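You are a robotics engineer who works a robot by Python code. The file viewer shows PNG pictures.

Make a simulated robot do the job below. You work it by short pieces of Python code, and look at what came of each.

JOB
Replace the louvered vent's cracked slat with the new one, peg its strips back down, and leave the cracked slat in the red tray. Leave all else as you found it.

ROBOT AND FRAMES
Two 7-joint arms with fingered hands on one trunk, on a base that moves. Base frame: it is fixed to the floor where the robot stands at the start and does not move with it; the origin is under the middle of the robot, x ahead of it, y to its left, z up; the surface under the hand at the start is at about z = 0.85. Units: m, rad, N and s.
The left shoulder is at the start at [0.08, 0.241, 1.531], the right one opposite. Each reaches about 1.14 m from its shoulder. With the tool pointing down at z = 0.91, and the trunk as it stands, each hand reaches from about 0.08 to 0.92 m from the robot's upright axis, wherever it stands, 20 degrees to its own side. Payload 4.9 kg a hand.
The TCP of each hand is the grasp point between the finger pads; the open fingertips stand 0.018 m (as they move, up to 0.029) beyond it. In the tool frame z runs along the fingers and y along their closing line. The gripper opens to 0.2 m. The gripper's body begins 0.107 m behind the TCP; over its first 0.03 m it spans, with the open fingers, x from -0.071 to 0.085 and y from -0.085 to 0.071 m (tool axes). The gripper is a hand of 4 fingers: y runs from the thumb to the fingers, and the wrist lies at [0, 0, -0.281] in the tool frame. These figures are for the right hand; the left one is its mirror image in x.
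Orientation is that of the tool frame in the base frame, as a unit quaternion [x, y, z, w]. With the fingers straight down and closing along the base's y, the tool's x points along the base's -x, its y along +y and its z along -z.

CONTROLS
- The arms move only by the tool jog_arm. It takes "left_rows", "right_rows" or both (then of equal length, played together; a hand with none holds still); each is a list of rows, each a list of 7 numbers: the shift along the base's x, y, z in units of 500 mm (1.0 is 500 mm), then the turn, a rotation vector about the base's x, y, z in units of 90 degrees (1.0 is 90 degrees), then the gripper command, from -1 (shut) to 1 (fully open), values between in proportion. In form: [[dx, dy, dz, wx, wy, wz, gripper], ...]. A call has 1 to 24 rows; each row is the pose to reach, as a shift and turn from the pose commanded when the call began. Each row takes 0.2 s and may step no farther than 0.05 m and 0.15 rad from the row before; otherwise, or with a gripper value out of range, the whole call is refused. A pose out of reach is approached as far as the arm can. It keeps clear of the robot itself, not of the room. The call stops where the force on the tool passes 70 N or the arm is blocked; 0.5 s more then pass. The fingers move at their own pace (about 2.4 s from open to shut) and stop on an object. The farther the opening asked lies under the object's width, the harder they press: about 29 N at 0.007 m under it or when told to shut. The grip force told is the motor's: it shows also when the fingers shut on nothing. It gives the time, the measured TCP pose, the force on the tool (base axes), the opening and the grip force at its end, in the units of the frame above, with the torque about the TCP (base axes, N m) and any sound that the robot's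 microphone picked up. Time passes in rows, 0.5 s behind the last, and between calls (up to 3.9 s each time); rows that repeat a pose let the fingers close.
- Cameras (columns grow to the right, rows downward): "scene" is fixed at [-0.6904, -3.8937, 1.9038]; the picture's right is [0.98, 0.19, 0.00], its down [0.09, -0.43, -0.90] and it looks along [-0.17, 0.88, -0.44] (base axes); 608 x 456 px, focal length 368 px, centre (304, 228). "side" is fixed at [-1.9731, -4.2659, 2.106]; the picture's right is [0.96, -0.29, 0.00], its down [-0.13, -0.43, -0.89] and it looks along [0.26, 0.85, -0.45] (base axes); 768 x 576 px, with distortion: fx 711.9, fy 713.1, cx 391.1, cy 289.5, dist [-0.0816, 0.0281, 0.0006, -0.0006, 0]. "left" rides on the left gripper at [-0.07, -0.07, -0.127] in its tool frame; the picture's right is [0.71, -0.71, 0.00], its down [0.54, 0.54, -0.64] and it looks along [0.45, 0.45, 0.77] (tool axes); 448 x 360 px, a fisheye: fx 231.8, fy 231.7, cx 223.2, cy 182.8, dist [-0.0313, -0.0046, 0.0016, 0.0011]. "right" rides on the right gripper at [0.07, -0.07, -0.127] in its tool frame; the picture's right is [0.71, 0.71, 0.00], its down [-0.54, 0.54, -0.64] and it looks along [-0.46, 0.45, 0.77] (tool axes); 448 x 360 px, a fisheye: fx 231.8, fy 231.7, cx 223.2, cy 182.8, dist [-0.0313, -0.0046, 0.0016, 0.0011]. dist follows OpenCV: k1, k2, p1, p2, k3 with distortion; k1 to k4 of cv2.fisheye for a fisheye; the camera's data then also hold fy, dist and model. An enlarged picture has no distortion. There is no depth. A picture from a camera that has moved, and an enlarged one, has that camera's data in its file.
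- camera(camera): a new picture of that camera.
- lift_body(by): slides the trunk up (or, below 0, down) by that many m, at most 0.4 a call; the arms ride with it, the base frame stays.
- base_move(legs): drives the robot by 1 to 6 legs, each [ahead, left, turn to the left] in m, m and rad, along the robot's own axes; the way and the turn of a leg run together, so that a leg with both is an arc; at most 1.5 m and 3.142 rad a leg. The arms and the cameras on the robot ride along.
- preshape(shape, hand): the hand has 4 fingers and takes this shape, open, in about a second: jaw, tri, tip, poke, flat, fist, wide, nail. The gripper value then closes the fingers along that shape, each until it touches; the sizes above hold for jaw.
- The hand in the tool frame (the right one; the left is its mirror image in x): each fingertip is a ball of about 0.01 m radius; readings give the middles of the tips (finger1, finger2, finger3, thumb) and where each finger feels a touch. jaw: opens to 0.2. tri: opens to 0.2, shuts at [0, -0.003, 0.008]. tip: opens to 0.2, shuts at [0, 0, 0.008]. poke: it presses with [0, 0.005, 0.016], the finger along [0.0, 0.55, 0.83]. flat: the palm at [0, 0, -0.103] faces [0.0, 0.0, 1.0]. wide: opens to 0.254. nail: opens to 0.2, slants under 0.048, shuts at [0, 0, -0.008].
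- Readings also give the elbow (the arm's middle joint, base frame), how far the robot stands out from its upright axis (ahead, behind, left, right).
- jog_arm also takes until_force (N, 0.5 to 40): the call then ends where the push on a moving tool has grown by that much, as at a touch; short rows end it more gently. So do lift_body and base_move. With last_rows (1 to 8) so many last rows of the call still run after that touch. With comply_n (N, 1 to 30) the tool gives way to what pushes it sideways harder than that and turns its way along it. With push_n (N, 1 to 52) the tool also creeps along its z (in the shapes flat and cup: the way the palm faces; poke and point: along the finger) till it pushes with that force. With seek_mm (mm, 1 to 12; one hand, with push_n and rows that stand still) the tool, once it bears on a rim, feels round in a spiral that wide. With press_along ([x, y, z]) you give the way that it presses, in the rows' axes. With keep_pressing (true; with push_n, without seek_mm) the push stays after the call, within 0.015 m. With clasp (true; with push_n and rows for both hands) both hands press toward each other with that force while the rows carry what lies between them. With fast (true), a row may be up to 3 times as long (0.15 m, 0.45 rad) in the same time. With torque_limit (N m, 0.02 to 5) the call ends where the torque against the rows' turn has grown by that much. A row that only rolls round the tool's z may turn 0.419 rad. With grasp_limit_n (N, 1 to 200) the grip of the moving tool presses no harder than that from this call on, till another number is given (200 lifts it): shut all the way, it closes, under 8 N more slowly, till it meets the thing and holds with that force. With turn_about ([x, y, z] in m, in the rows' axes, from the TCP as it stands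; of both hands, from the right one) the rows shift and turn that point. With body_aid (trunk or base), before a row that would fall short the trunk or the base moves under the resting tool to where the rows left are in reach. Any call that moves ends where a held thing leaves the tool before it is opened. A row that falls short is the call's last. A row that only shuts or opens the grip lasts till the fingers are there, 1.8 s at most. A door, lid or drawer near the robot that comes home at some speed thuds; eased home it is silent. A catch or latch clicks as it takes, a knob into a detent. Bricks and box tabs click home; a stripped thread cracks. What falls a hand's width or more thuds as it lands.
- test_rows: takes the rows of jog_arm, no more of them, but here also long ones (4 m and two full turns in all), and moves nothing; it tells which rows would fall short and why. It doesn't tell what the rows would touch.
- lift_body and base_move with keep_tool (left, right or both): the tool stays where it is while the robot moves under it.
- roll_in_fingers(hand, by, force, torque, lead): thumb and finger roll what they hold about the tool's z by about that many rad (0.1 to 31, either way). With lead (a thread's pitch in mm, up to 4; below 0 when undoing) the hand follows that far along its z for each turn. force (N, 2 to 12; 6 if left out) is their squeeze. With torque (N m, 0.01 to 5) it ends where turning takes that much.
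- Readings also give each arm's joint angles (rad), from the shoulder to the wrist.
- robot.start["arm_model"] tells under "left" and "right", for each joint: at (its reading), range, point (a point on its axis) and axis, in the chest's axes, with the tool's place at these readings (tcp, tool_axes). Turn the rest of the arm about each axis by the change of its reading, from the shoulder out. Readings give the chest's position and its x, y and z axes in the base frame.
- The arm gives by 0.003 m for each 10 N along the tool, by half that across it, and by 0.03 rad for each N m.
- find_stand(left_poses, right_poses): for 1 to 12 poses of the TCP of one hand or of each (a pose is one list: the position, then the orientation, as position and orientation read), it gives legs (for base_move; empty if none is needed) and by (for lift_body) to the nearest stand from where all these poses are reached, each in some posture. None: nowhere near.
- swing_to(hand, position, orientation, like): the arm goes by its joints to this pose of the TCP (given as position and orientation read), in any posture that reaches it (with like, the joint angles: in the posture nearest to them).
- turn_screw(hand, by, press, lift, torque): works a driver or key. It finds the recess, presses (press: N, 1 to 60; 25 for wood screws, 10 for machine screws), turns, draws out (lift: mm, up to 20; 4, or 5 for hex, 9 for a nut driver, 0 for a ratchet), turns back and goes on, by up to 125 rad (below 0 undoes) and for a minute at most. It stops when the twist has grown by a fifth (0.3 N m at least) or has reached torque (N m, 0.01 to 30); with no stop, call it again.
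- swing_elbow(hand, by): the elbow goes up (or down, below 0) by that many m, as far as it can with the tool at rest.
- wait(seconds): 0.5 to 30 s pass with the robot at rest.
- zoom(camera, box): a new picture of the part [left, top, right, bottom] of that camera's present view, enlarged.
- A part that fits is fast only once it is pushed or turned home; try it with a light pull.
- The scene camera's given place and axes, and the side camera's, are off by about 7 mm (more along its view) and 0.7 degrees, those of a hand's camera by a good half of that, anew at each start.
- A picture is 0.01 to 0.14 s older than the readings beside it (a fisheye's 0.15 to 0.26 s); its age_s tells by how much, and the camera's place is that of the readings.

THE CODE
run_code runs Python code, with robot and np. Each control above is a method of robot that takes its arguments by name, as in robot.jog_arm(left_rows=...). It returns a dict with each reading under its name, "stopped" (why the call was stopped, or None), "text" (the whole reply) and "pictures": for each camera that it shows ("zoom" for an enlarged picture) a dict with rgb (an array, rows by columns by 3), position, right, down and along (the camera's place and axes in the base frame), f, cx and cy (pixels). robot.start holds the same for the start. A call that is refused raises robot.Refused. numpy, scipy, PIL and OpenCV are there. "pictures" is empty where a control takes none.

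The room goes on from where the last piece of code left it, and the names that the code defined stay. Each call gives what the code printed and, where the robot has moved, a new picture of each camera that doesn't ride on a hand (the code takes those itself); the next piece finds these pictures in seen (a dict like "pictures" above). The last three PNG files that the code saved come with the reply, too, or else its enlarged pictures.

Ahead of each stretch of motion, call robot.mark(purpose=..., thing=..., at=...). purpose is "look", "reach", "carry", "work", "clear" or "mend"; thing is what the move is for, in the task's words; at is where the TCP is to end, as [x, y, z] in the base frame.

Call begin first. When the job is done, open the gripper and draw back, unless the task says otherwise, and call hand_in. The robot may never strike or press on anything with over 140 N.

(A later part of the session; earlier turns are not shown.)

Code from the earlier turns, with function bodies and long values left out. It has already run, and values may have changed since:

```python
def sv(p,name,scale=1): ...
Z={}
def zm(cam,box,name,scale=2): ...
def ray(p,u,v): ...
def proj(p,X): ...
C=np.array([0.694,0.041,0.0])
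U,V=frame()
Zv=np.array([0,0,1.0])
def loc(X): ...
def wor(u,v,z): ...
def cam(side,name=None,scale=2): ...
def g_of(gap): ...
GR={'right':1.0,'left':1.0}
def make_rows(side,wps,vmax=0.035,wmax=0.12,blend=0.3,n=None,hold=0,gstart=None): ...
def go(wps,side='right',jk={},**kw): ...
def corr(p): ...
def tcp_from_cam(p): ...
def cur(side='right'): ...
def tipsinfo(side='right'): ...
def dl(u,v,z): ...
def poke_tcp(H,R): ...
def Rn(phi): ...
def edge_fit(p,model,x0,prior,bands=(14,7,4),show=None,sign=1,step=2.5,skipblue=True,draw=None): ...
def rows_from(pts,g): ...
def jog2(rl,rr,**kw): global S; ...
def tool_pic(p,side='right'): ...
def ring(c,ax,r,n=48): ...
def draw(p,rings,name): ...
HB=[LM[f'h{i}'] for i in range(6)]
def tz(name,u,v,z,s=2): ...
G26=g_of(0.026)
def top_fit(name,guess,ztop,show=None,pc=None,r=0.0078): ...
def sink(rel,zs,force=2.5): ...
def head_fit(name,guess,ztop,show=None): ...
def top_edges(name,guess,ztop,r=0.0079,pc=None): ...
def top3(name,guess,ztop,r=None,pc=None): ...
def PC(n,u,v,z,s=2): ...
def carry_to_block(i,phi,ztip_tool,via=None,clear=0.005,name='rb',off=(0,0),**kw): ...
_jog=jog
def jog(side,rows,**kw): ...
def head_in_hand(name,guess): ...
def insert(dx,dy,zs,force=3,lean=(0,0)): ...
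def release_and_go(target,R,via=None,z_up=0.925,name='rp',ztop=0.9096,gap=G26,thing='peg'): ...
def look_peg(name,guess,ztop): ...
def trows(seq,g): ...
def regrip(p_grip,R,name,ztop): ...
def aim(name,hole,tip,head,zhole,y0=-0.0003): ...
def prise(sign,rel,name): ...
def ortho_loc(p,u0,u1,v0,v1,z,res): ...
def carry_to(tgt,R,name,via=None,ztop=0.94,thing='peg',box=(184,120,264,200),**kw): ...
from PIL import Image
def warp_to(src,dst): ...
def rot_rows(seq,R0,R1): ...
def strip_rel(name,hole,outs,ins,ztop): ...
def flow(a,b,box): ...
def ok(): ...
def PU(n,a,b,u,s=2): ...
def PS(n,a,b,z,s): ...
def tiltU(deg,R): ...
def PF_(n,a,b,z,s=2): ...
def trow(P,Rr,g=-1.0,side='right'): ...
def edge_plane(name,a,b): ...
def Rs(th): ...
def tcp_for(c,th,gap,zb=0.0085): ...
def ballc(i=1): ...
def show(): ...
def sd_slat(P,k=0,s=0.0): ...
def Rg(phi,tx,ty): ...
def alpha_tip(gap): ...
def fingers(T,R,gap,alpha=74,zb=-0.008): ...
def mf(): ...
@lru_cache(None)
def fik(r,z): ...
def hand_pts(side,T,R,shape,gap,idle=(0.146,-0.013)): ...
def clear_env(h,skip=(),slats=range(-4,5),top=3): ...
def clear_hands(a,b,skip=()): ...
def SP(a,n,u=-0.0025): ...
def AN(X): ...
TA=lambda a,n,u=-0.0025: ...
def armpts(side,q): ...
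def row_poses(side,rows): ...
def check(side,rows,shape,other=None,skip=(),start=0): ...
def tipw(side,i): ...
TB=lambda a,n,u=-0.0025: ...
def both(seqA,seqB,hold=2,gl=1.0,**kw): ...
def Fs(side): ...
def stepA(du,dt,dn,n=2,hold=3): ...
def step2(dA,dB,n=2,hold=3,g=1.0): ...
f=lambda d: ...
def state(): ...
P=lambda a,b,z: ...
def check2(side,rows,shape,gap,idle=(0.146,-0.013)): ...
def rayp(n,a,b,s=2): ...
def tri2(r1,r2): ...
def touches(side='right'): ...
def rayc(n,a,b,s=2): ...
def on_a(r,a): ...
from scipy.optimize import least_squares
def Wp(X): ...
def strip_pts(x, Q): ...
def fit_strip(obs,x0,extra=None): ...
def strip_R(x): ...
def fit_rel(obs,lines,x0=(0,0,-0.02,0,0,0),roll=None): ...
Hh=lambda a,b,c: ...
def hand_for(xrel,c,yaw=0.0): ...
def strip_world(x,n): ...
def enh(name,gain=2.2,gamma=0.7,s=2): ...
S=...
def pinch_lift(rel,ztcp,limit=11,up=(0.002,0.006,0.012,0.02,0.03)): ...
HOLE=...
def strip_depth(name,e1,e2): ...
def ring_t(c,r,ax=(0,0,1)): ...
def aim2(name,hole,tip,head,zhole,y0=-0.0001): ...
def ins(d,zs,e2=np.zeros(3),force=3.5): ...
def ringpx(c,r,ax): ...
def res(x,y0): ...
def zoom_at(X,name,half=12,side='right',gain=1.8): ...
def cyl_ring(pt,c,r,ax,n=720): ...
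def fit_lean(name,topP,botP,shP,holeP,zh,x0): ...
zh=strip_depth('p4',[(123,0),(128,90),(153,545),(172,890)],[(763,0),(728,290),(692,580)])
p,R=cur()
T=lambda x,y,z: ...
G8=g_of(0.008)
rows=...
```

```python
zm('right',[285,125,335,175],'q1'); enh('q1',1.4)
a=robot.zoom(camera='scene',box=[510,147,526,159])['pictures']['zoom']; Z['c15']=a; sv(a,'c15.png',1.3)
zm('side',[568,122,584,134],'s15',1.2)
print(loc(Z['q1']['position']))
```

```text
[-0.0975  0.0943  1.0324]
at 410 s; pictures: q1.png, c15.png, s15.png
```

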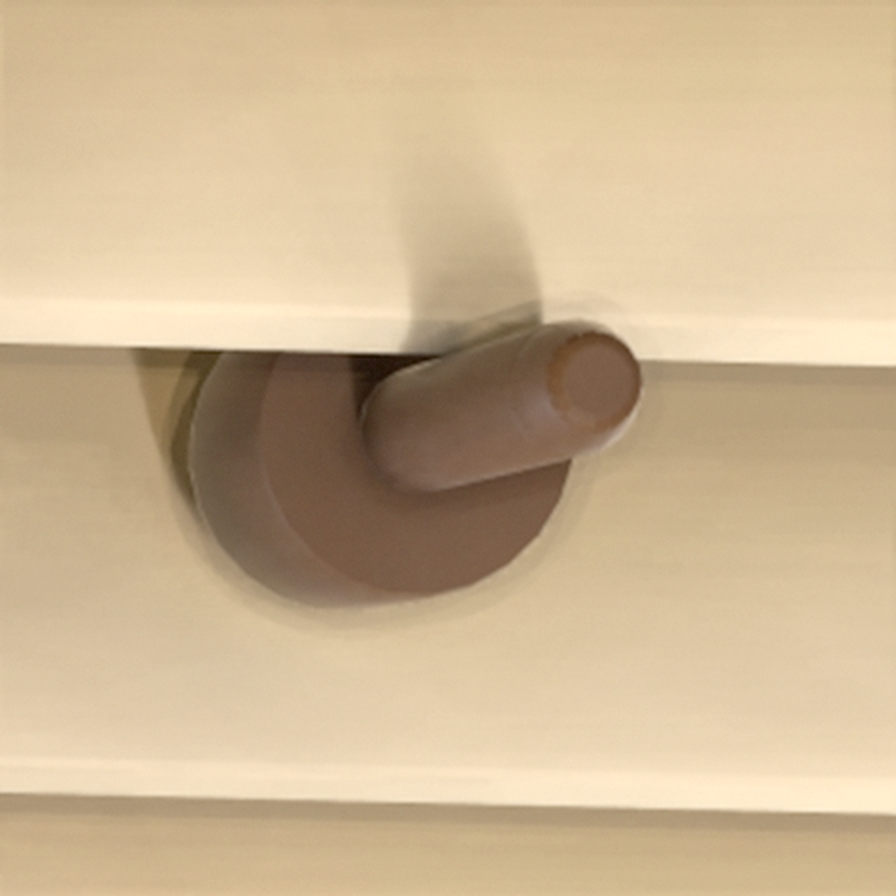

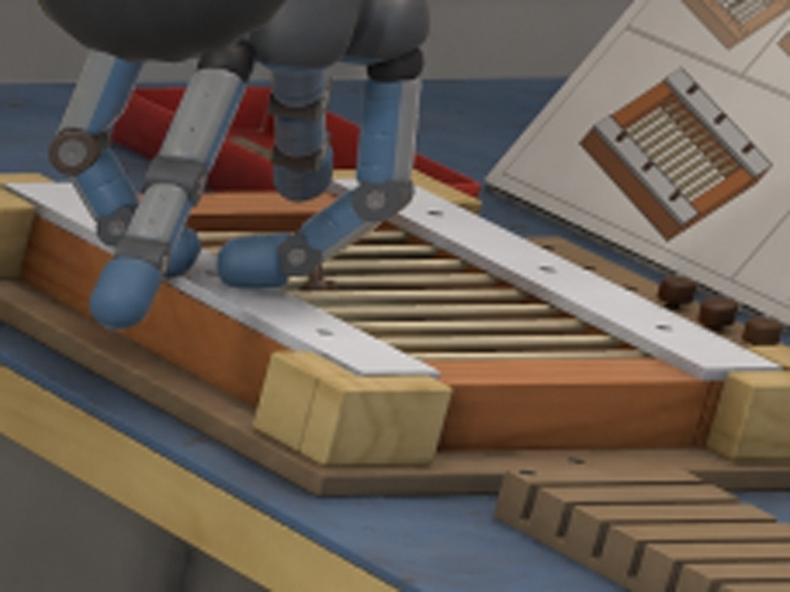

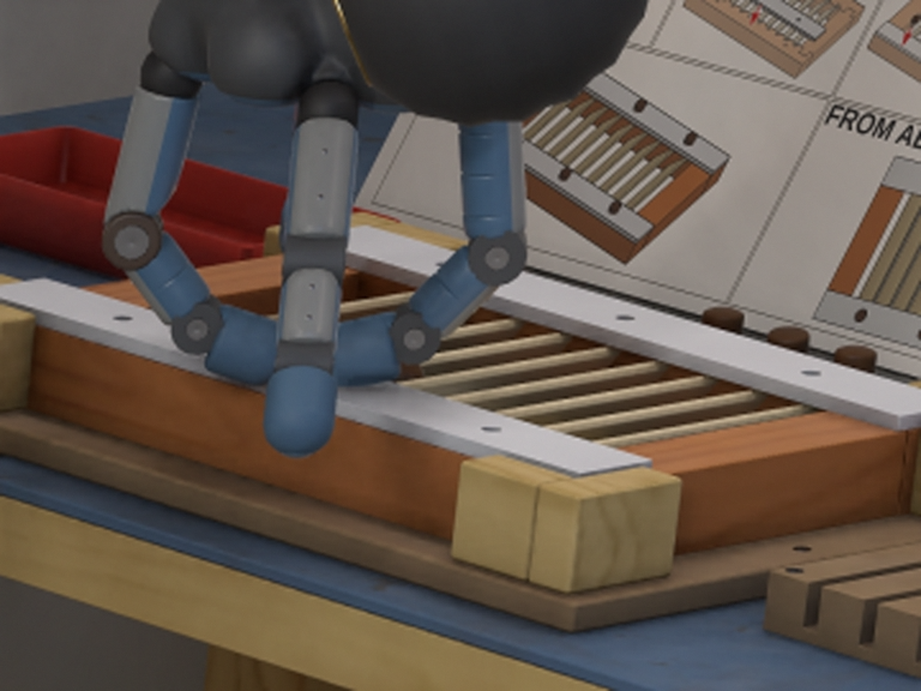

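```python
pq=corr(Z['q1']); dzq=tcp_from_cam(Z['q1'])[0][2]-cur()[0][2]; print(dzq)
def ringW(c,r,ax,n=720):
    ax=np.array(ax,float); ax/=np.linalg.norm(ax); e1=np.cross(ax,[1,0,0]); e1/=np.linalg.norm(e1); e2=np.cross(ax,e1); t=np.linspace(0,2*np.pi,n)
    L=np.array(c)+r*(np.cos(t)[:,None]*e1+np.sin(t)[:,None]*e2); return C+L[:,:1]*U+L[:,1:2]*V+(L[:,2:]-C[2])*Zv
und=[(264,390),(270,485),(330,560),(420,593),(500,570),(560,505),(571,467)]; topc=[(222,357),(190,460),(215,540),(290,600),(345,607)]; tipc=[(553,375),(597,333),(640,378),(600,423)]
def resq(y,fixed):
    c=y[:3]*1e-3; ax=np.array([y[3]*0.05,np.cos(y[4]*0.05),np.sin(y[4]*0.05)]); ax/=np.linalg.norm(ax); Rh,Lp=fixed
    r=[]
    for P_,cc_,rr in ((und,c+ax*0.009,Rh),(topc,c+ax*0.001,Rh),(tipc,c+ax*Lp,0.0020)):
        A=proj(pq,ringW(cc_,rr,ax))*2+0.5; r+=[np.linalg.norm(A-q,axis=1).min() for q in P_]
    return np.array(r)
X0=PC('q1',350,445,0.884); print(X0)
for fixed in ((0.008,0.025),(0.0078,0.025)):
    o=least_squares(resq,np.r_[X0*1e3,0,14],args=(fixed,),jac=lambda y,fixed:np.array([(resq(y+e*0.05,fixed)-resq(y-e*0.05,fixed))/0.1 for e in np.eye(5)]).T); y=o.x
    ax=np.array([y[3]*0.05,np.cos(y[4]*0.05),np.sin(y[4]*0.05)]); ax/=np.linalg.norm(ax); c=y[:3]*1e-3
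    print(fixed,'head top',c.round(4),'axis',ax.round(3),'elev',np.degrees(y[4]*0.05).round(1),'tip',(c+ax*0.025).round(4),o.fun.round(1))
print('slat top edges',PC('q1',200,347,0.8940).round(4),PC('q1',800,363,0.894).round(4),PC('q1',400,802,0.894).round(4))
zoom_at(wor(*HOLE['nL'],0.9005),'hL',half=14,gain=1.3); print(loc(Z['hL']['position']))
```

```text
0.0006979290224894408
[-0.0265  0.0061  0.884 ]
(0.008, 0.025) head top [-0.027   0.0053  0.8835] axis [0.076 0.633 0.771] elev 50.6 tip [-0.0251  0.0211  0.9028] [1.  0.5 4.2 0.9 0.3 1.9 0.6 0.6 1.4 2.3 1.2 1.6 0.3 1.4 0.1 0.4]
(0.0078, 0.025) head top [-0.028   0.0065  0.8858] axis [0.069 0.632 0.772] elev 50.7 tip [-0.0263  0.0223  0.905 ] [1.8 0.4 4.1 0.3 0.9 3.1 1.1 1.1 1.9 2.2 1.3 1.2 0.7 1.7 0.9 1. ]
slat top edges [-0.0395  0.0172  0.894 ] [-0.0111  0.0171  0.894 ] [-0.0226 -0.0091  0.894 ]
[-0.0975  0.0943  1.0324]
at 410 s; pictures: hL.png
```

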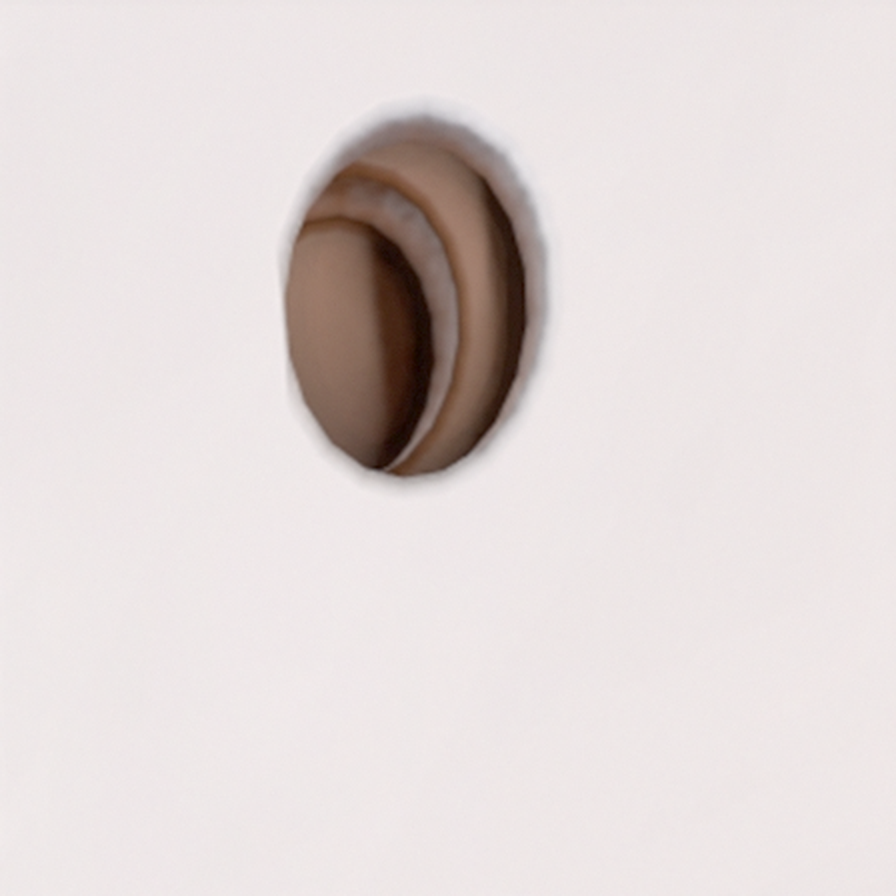

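```python
PEGF=(np.array([-0.0273,0.0056,0.884]),np.array([0.072,0.633,0.771]))
p,R=cur(); mid=wor(0.0,-0.02,0.96)
robot.mark(purpose='clear',thing='near strip',at=list(mid))
go([(p+dl(0.002,0,0.03),R),(mid,Rn(45))],vmax=0.032)
if ok():
    S=robot.preshape(shape='jaw',hand='right'); GR['right']=1.0; print(S['stopped'],S['right_fingertips'])
    tgt=HB[0].copy(); tgt[2]=0.9025; Rp=Rn(45); top=tgt.copy(); top[2]=0.945
    rows=make_rows('right',[(wor(0.10,-0.025,0.96),Rp,G26),(top,Rp),(tgt+Zv*0.003,Rp)],vmax=0.017,wmax=0.075)
    fin=list(rows[-1]); fin[2]-=0.003/0.5; rows+=[fin]*3
    t_=robot.test_rows(right_rows=rows)['text']; print(len(rows),t_[:40])
    w=[(clear_env(hand_pts('right',pp,RR,'jaw',max(0.026,0.2-0.083*0.2*i)),top=1)[0],i) for i,(pp,RR,g) in enumerate(row_poses('right',rows))]; print(sorted(w)[:3])
    e=tgt.copy(); e[2]=0.888; print(clear_env(hand_pts('right',e,Rp,'jaw',0.026)))
    if t_.startswith('every') and min(w)[0][0]>8:
        robot.mark(purpose='reach',thing='far right peg',at=list(tgt))
        jog('right',rows); tipsinfo()
        rel=look_peg('p6',HB[0]+Zv*0.0145,0.884); cam('right','R16'); zm('side',[580,114,604,132],'s16',1)
```

```text
t 411.7 | stop None | cmd [-0.   -0.02  0.96] read [ 0.0008 -0.0196  0.9591] avg [-0.0004 -0.0199  0.9599] zax [-0.003 -0.005] yaw -134.43 F [-0.8  0.9  0.4] gap 0.0087 gf 0.1
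None [[0.1117, 0.0002, 0.0082], [0.0005, 0.1038, 0.0101], [-0.1104, -0.0001, 0.0076], [-0.0002, -0.1063, 0.0084]]
17 every row is in reach
right fingertips a
[((np.float64(14.9), 'f22', 'block'), 14), ((np.float64(14.9), 'f22', 'block'), 15), ((np.float64(14.9), 'f22', 'block'), 16)]
[(np.float64(0.4), 'f22', 'block'), (np.float64(17.0), 'th2', 'plate'), (np.float64(20.0), 'f22', 'table')]
t 416.4 | stop None | cmd [ 0.1718 -0.0262  0.9025] read [ 0.1724 -0.0257  0.9011] avg [ 0.1723 -0.0263  0.9015] zax [-0.001 -0.004] yaw -134.59 F [-0.3  0.6 -1. ] gap 0.0258 gf 0.0
  tips [[0.0217, 0.0001, 0.0083], [-0.0001, 0.0221, 0.0081], [-0.0222, 0.0001, 0.0079], [-0.0003, -0.0233, 0.0085]] {'left_mean force': [-0.17, 0.06, -0.37], 'right_mean force': [-0.19, -0.1, 0.15]}
peg [ 0.1717 -0.0263  0.8842] r 0.00745 rel [-0.0004  0.0006 -0.0178] free depth [-0.0005 -0.0026 -0.0225]
at 416 s; pictures: scene, side, p6.png, R16.png, s16.png
```

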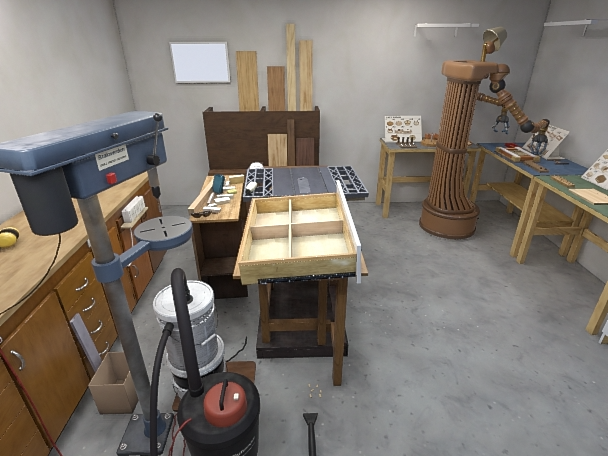

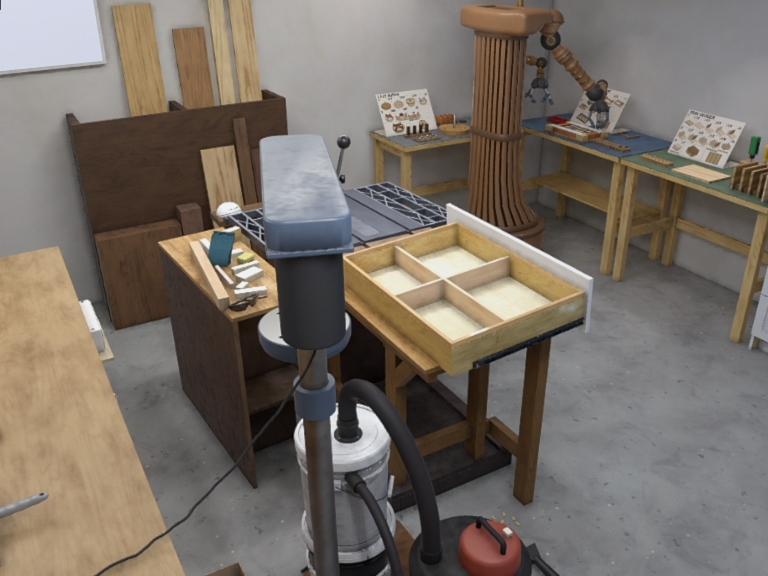

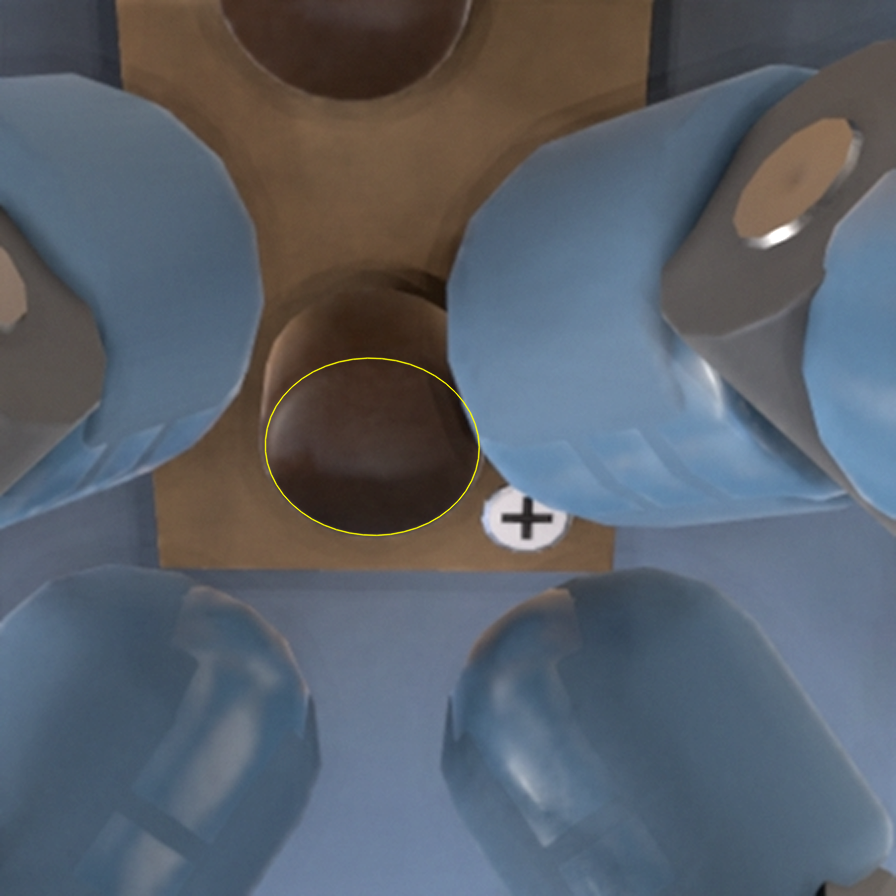

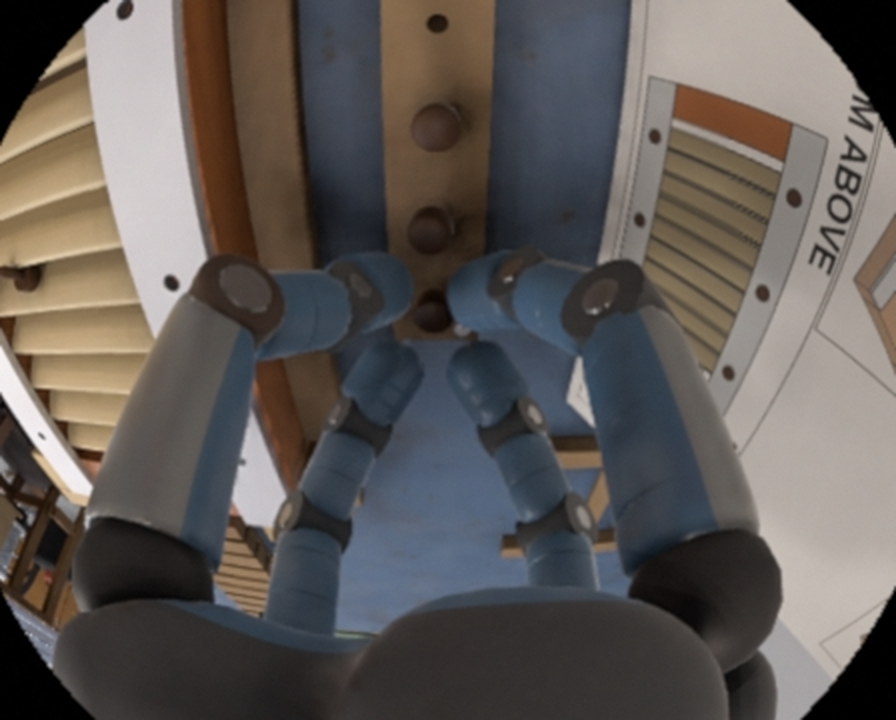

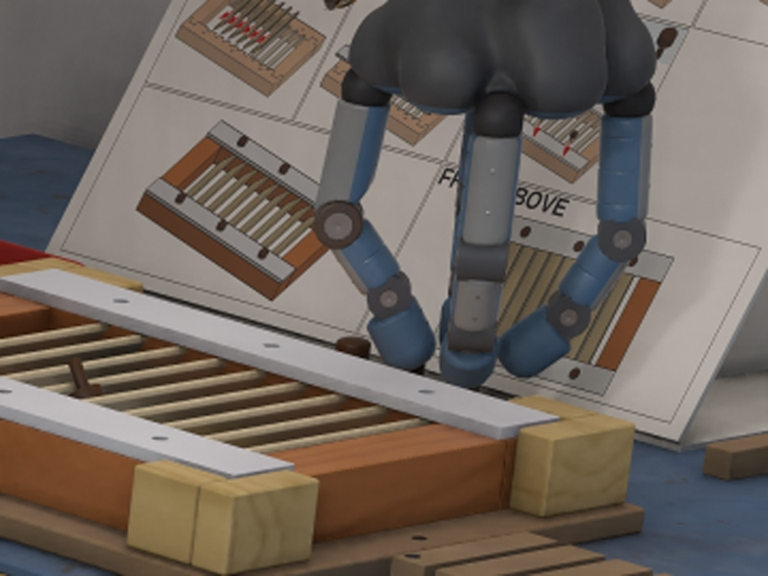

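```python
def jaw_pick(e,limit=16):
    p,R=cur(); D=p[2]-0.8868
    jog('right',rows_from([e*0.8-Zv*D*0.3,e-Zv*D*0.62,e-Zv*(D-0.003),e-Zv*(D-0.0018),e-Zv*(D-0.0008),e-Zv*D],GR['right']),until_force=2.5); tipsinfo()
    _jog('right',rows_from([np.zeros(3)]*2,-1.0),grasp_limit_n=limit); tipsinfo()
THING='far right peg'; DEST=wor(*HOLE['fR'],0.945)
jaw_pick(dl(-0.0004,0.0003,0))
zm('right',[184,130,264,210],'p7'); enh('p7',1.5)
```

```text
t 417.8 | stop None | cmd [ 0.1716 -0.026   0.8868] read [ 0.173  -0.0256  0.8876] avg [ 0.1725 -0.0266  0.8883] zax [-0.001 -0.002] yaw -134.59 F [0.9 0.2 1.7] gap 0.0259 gf 0.2
  tips [[0.0217, 0.0001, 0.0083], [-0.0001, 0.0221, 0.0081], [-0.0222, 0.0001, 0.0079], [-0.0005, -0.0227, 0.0082]] {'right_touch': [None, None, None, [0.0031, -0.0252, 0.0201]]}
t 418.9 | stop None | cmd [ 0.1721 -0.0263  0.8876] read [ 0.1736 -0.0253  0.8874] avg [ 0.1729 -0.0256  0.8875] zax [-0.001 -0.004] yaw -135.1 F [0.4 0.7 0.3] gap 0.0121 gf 16.4
  tips [[0.0134, 0.0006, 0.0082], [-0.0008, 0.0164, 0.0073], [-0.0154, 0.0003, 0.0071], [0.0005, -0.0136, 0.0065]] {'left_mean force': [0.11, 0.01, 0.01], 'right_mean force': [0.03, 0.6, 2.38], 'right_touch': [[0.0077, -0.0003, 0.009], [0.0002, 0.009, 0.0069], [-0.0078, 0.0006, 0.0068], [-0.0011, -0.007, 0.0071]]}
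at 419 s; pictures: scene, side, p7.png
```

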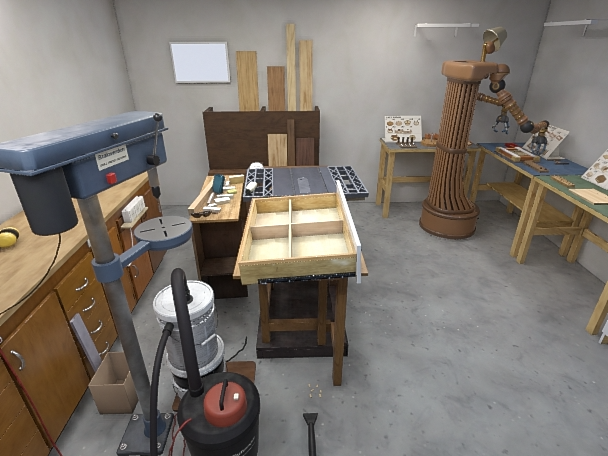

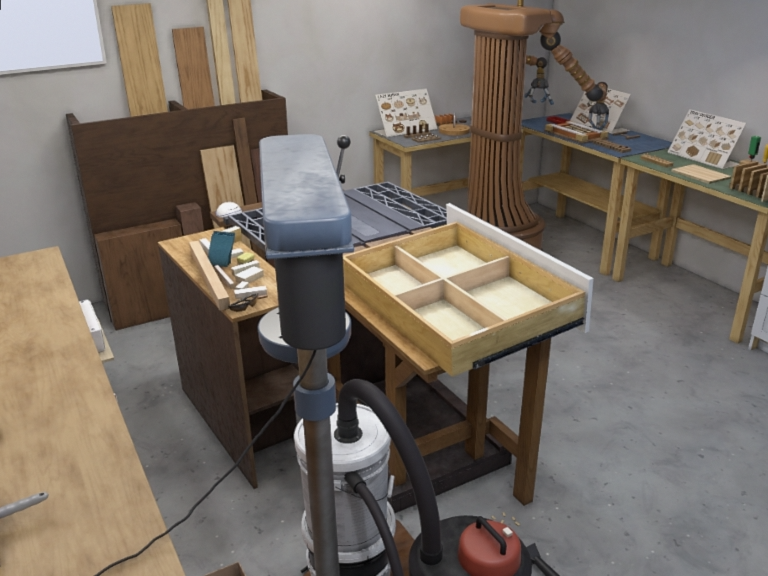

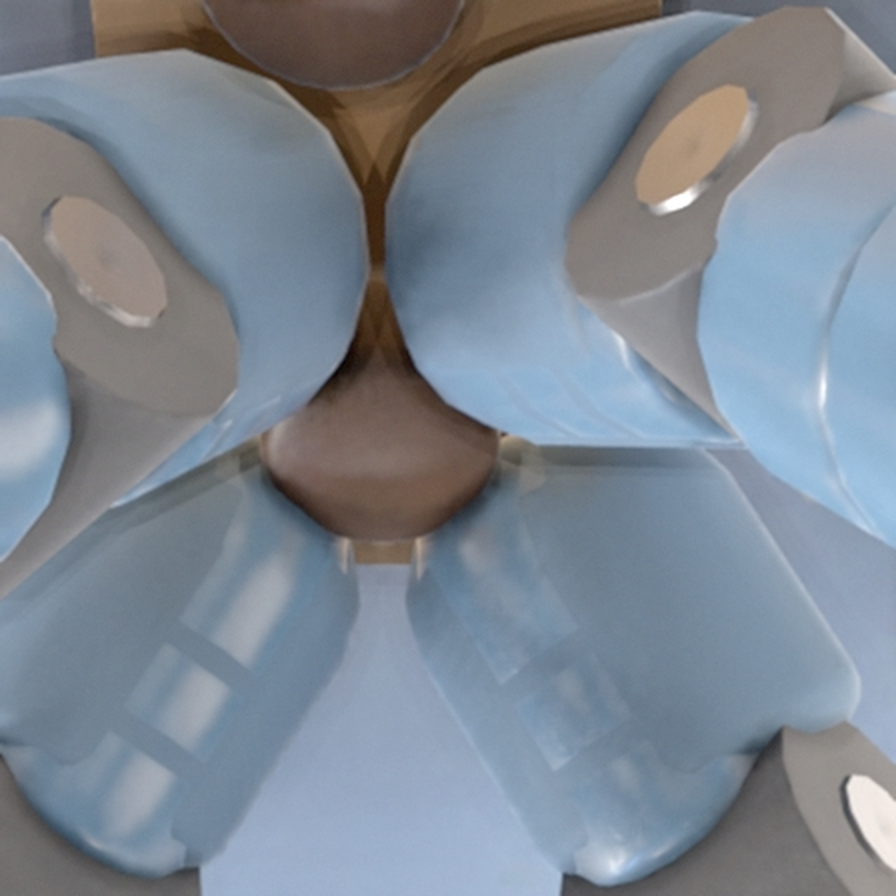

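```python
def jaw_carry(hole,R1,name,zt=0.9455,via=(),zc=0.955):
    p,R=cur(); tgt=wor(*hole,zt); robot.mark(purpose='carry',thing=THING,at=list(tgt))
    jog('right',rows_from([Zv*z for z in (0.003,0.009,0.018,0.03)],-1.0),until_force=6 if False else None) if False else jog('right',rows_from([Zv*z for z in (0.003,0.009,0.018,0.03)],-1.0))
    tipsinfo()
    if not ok() or S['right_finger_gap']<0.008: return
    p,R=cur(); up=p.copy(); up[2]=zc-0.005; top=tgt.copy(); top[2]=zc
    rows=make_rows('right',[(up,R)]+list(via)+[(top,R1),(tgt+Zv*0.003,R1)],vmax=0.03,wmax=0.11); fin=list(rows[-1]); fin[2]-=0.003/0.5; rows+=[fin]*3
    t_=robot.test_rows(right_rows=rows)['text']
    if not t_.startswith('every'): print(t_); return
    jog('right',rows); tipsinfo(); zm('right',[184,110,264,190],name); enh(name,1.4)
jaw_carry(HOLE['fR'],Rn(45),'p8')
zm('side',[584,120,600,132],'s17',1.2); zoom_at(wor(*HOLE['fM'],0.9005),'hM',half=12,gain=1.3); print(loc(Z['hM']['position']))
```

```text
t 420.2 | stop None | cmd [ 0.1721 -0.0263  0.9176] read [ 0.172  -0.0255  0.9169] avg [ 0.1714 -0.0257  0.9174] zax [-0.    -0.006] yaw -135.1 F [ 0.3  0.8 -0.1] gap 0.012 gf 15.6
  tips [[0.0134, 0.0006, 0.0082], [-0.0008, 0.0164, 0.0073], [-0.0154, 0.0003, 0.0071], [0.0005, -0.0136, 0.0065]] {'right_touch': [[0.0067, -0.0001, 0.0082], [-0.0006, 0.0093, 0.007], [-0.0078, 0.0014, 0.007], [0.0, -0.0075, 0.007]]}
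t 422.4 | stop None | cmd [ 0.0795 -0.097   0.9455] read [ 0.08   -0.0981  0.9452] avg [ 0.0796 -0.0982  0.9453] zax [-0.001 -0.004] yaw -135.1 F [1.4 0.7 0.4] gap 0.0126 gf 16.0
  tips [[0.0134, 0.0006, 0.0082], [-0.0008, 0.0164, 0.0073], [-0.0154, 0.0003, 0.0071], [0.0005, -0.0136, 0.0065]] {'left_mean force': [0.21, -0.21, 0.03], 'right_mean force': [0.06, 0.4, -0.51], 'right_touch': [[0.0064, -0.0005, 0.0063], [0.0008, 0.0084, 0.007], [-0.0083, 0.0005, 0.0071], [-0.0011, -0.0062, 0.0065]]}
[0.0794 0.001  1.0722]
at 422 s; pictures: scene, side, p8.png, s17.png, hM.png
```

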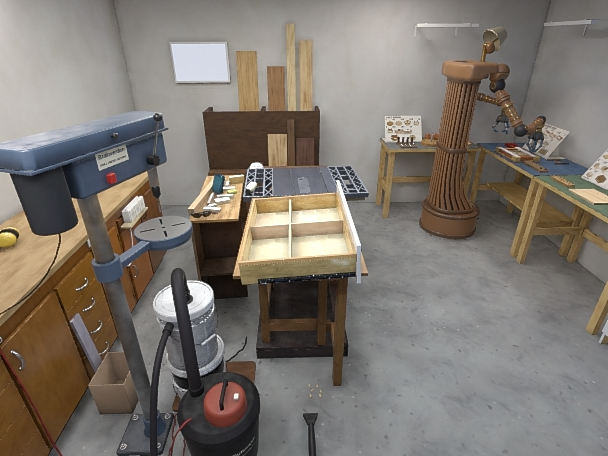

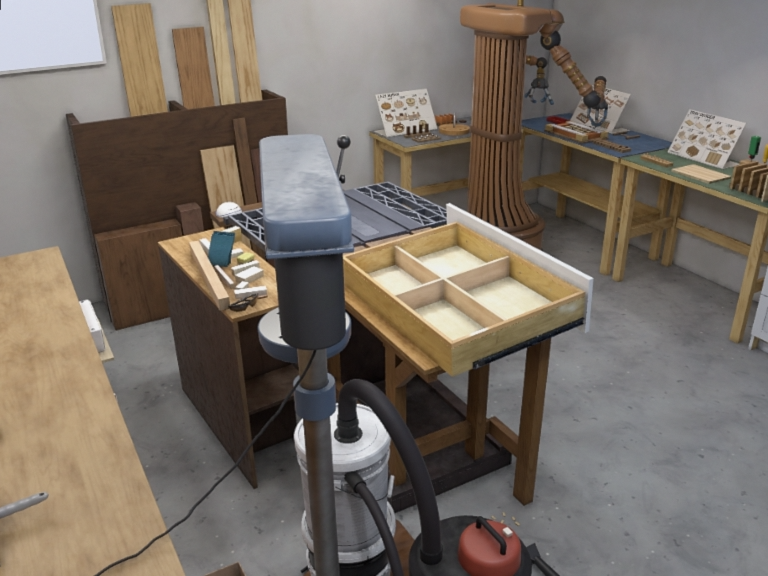

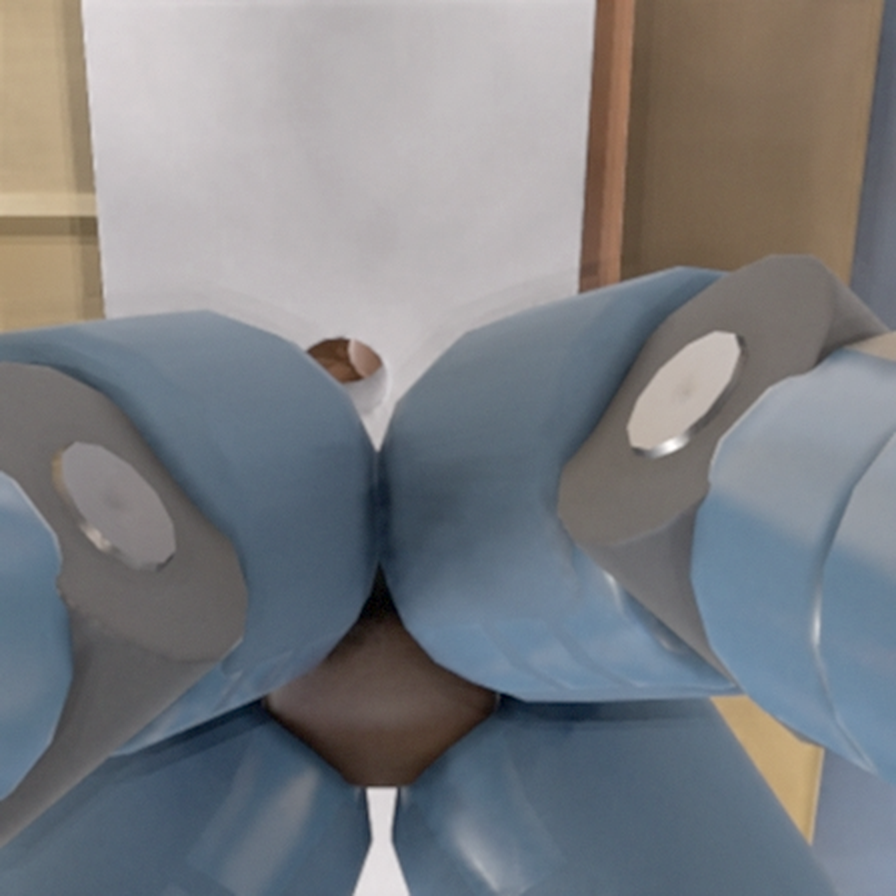

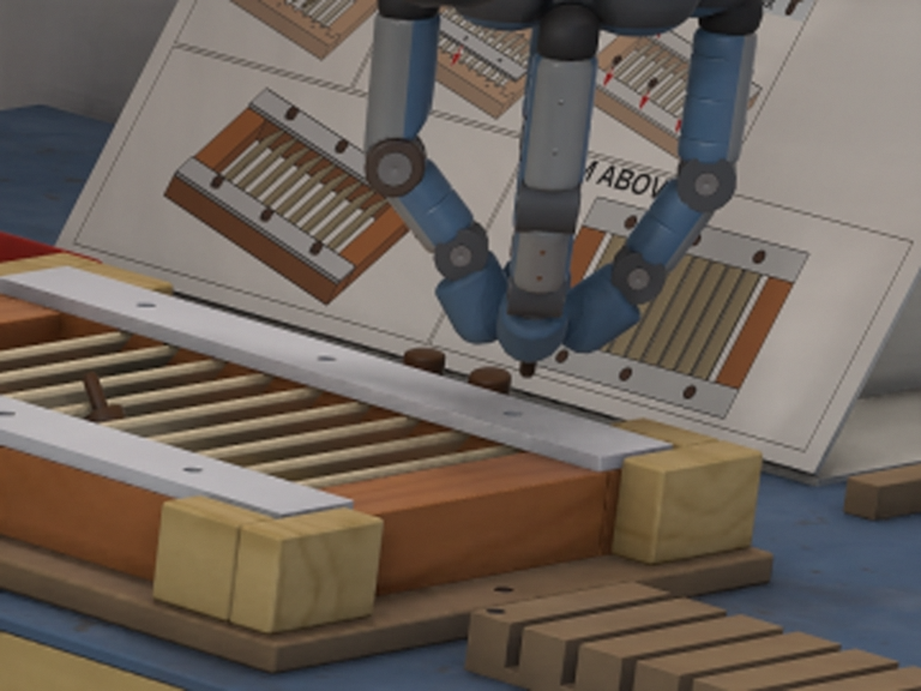

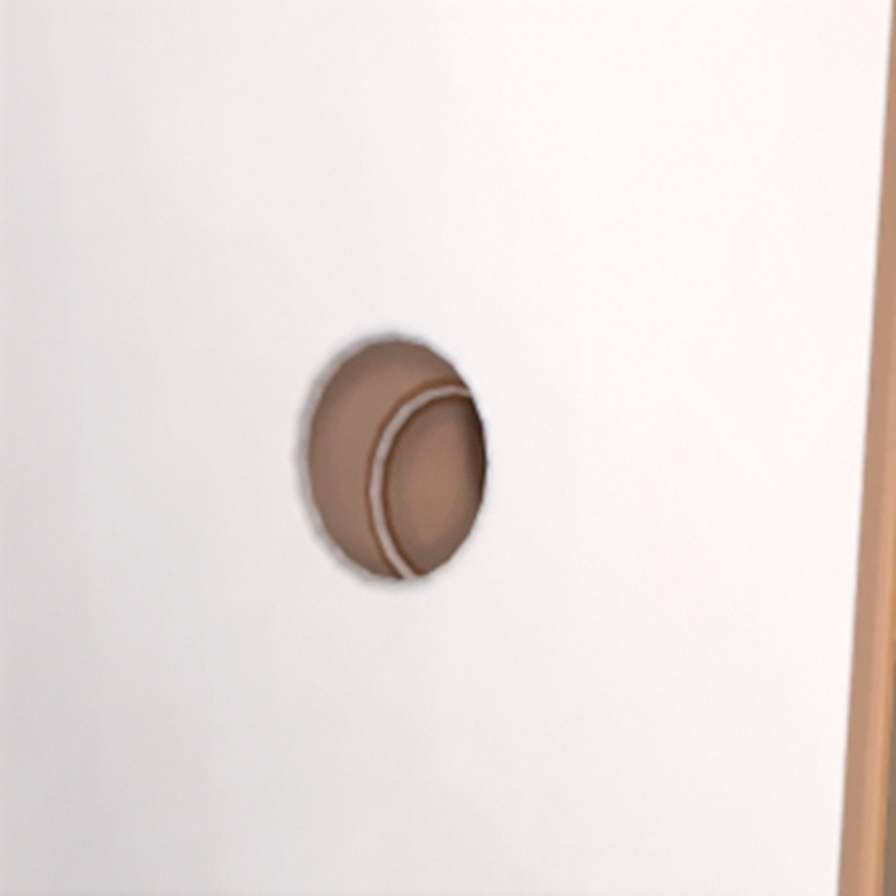

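```python
zm('right',[206,136,226,156],'p8h'); enh('p8h',1.3)
def sz(cam_,X,name,half=8,scale=3):
    p=robot.camera(camera=cam_)['pictures'][cam_]; uv=proj(p,np.array([X]))[0]
    a=robot.zoom(camera=cam_,box=[int(uv[0])-half,int(uv[1])-half,int(uv[0])+half,int(uv[1])+half])['pictures']['zoom']; Z[name]=a
    c=proj(a,np.array([X]))[0]; w=75; x0,y0=int(c[0])-w,int(c[1])-w
    Image.fromarray(a['rgb']).crop((x0,y0,x0+2*w,y0+2*w)).resize((900,900),Image.BICUBIC).save(name+'.png'); CROP[name]=(x0,y0,6); return a
CROP={}
X=wor(*HOLE['fR'],0.912); sz('side',X,'s18'); sz('scene',X,'c18')
```

```text
at 422 s; pictures: p8h.png, s18.png, c18.png
```

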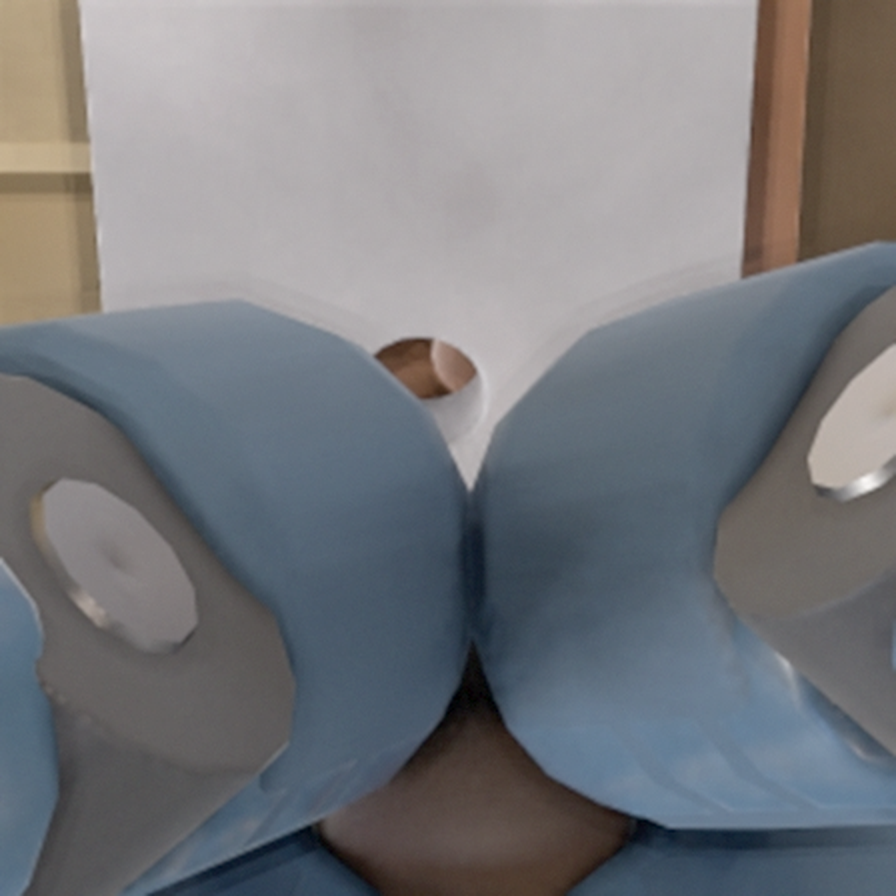

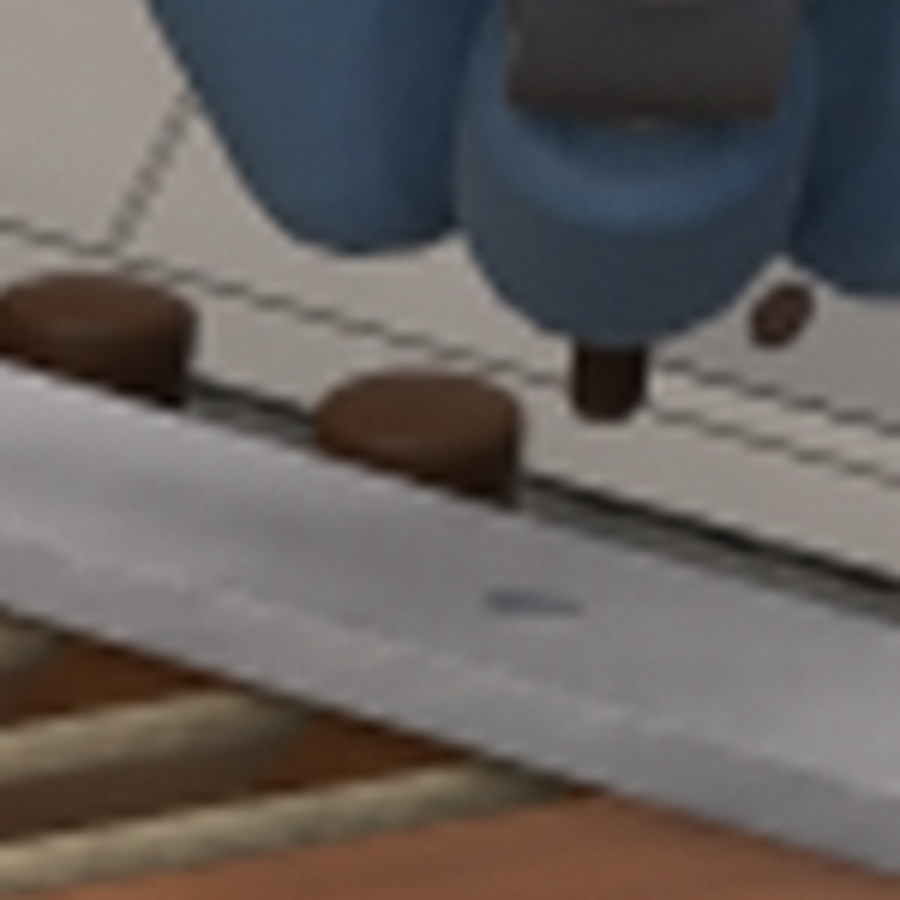

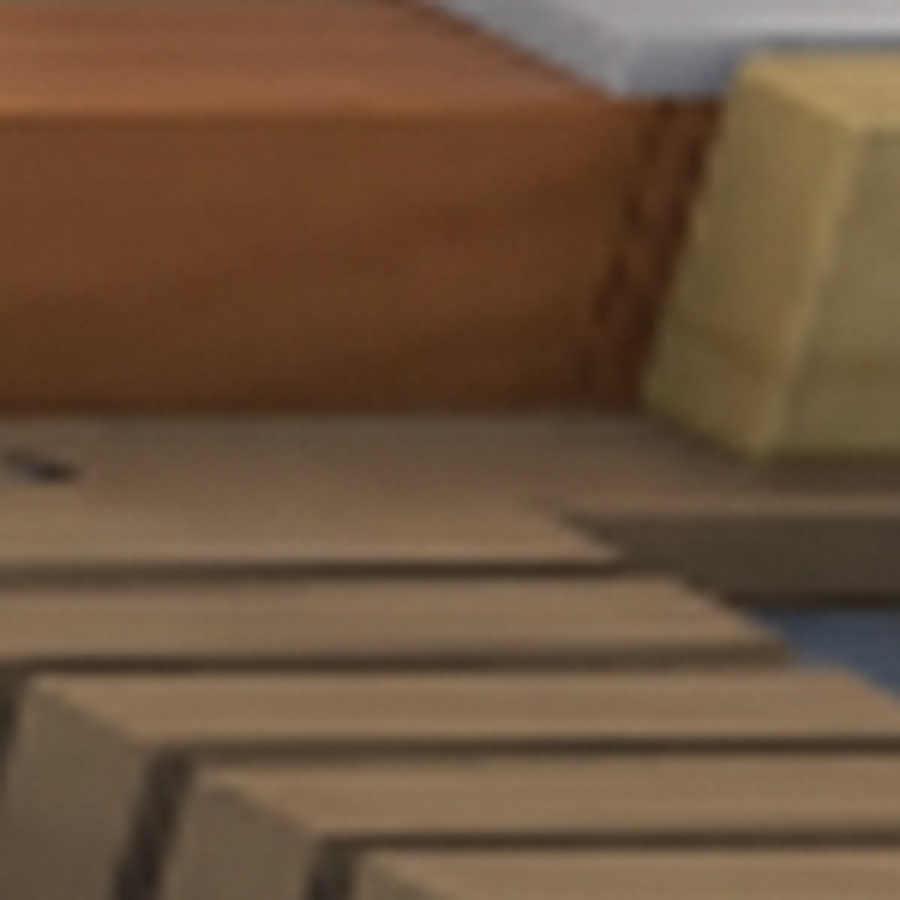

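```python
def sz(cam_,X,name,half=8,w=60):
    p=robot.camera(camera=cam_)['pictures'][cam_]; uv=proj(p,np.array([X]))[0]+(np.array([0.5,-4]) if cam_=='scene' else 0)
    a=robot.zoom(camera=cam_,box=[int(uv[0])-half,int(uv[1])-half,int(uv[0])+half,int(uv[1])+half])['pictures']['zoom']; Z[name]=a
    c=proj(a,np.array([X]))[0]+(np.array([0,-62]) if cam_=='scene' else np.array([14,6])); x0,y0=int(c[0])-w,int(c[1])-w
    Image.fromarray(a['rgb']).crop((x0,y0,x0+2*w,y0+2*w)).resize((12*w,12*w),Image.BICUBIC).save(name+'.png'); CROP[name]=(x0,y0,6); return a
sz('scene',X,'c18')
def jac_cam(name,X):
    a=Z[name]; f0=proj(a,np.array([X]))[0]
    return np.array([(proj(a,np.array([X+e*0.001]))[0]-f0)*CROP[name][2] for e in (U,V,Zv)]).T
print('px per mm side',jac_cam('s18',X).round(2)); print('scene',jac_cam('c18',X).round(2))
zh=strip_depth('p8h',[(79,0),(90,150),(103,305)],[(757,0),(750,140),(742,272)]); print('zh',zh,cur()[0][2]-0.9005)
R=cur()[1]; L_=lambda x:np.array([R.apply(x)@U,R.apply(x)@V,R.apply(x)[2]])*1e3
ho=np.array([tz('p8h',a,b,zh) for a,b in [(378,355),(400,341),(425,337),(455,345),(478,368),(487,395),(475,428)]])
hc=least_squares(lambda c:(np.linalg.norm(ho[:,:2]-c,axis=1)-0.0038)*1e3,ho[:,:2].mean(0),x_scale=1e-3); print('strip hole',L_(np.r_[hc.x,zh]),hc.fun.round(2))
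so=np.array([tz('p8h',a,b,zh+0.006) for a,b in [(434,341),(431,355),(435,375),(447,392)]])
sc=least_squares(lambda c:(np.linalg.norm(so[:,:2]-c,axis=1)-0.0037)*1e3,tz('p8h',495,350,zh+0.006)[:2],x_scale=1e-3); print('stile hole',L_(np.r_[sc.x,zh+0.006]),sc.fun.round(2))
print('stile edge',L_(tz('p8h',803,140,zh+0.0065)),'strip edge',L_(tz('p8h',750,140,zh)))
print('head',L_(tz('p8',382,700,0.0048)))
```

```text
px per mm side [[  9.81  -9.64   1.73]
 [ -1.63  -2.83 -13.27]]
scene [[ 9.71 -5.78  2.69]
 [-0.09 -2.74 -9.67]]
zh 0.04397265620066704 0.04490566350654468
strip hole [ -3.2888   0.4626 -43.9727] [-0.16 -0.03  0.05  0.07 -0.05 -0.03 -0.1 ]
stile hole [  0.7669  -0.3519 -49.9727] [-0.02  0.02  0.02 -0.02]
stile edge [ 18.5102  13.3576 -50.4727] strip edge [ 15.0696  16.499  -43.9727]
head [ 0.5373 -1.0593 -4.8   ]
at 422 s; pictures: c18.png
```

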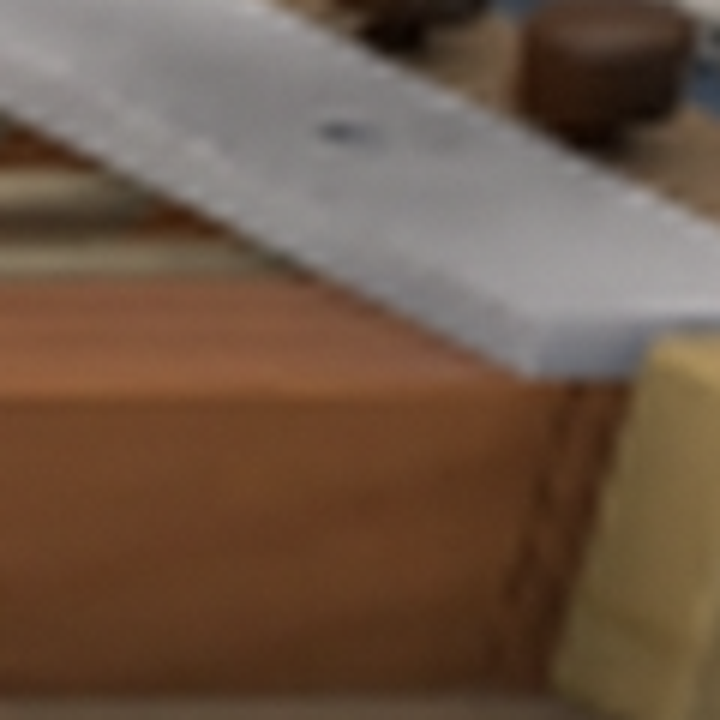

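```python
def sz(cam_,X,name,half=8,w=50):
    p=robot.camera(camera=cam_)['pictures'][cam_]; uv=proj(p,np.array([X]))[0]+(np.array([0.5,-4]) if cam_=='scene' else 0)
    a=robot.zoom(camera=cam_,box=[int(uv[0])-half,int(uv[1])-half,int(uv[0])+half,int(uv[1])+half])['pictures']['zoom']; Z[name]=a
    c=proj(a,np.array([X]))[0]+(np.array([4,-116]) if cam_=='scene' else np.array([16,4])); x0,y0=int(c[0])-w,int(c[1])-w
    Image.fromarray(a['rgb']).crop((x0,y0,x0+2*w,y0+2*w)).resize((12*w,12*w),Image.BICUBIC).save(name+'.png'); CROP[name]=(x0,y0,6); return a
sz('scene',X,'c18');
```

```text
at 422 s; pictures: c18.png
```

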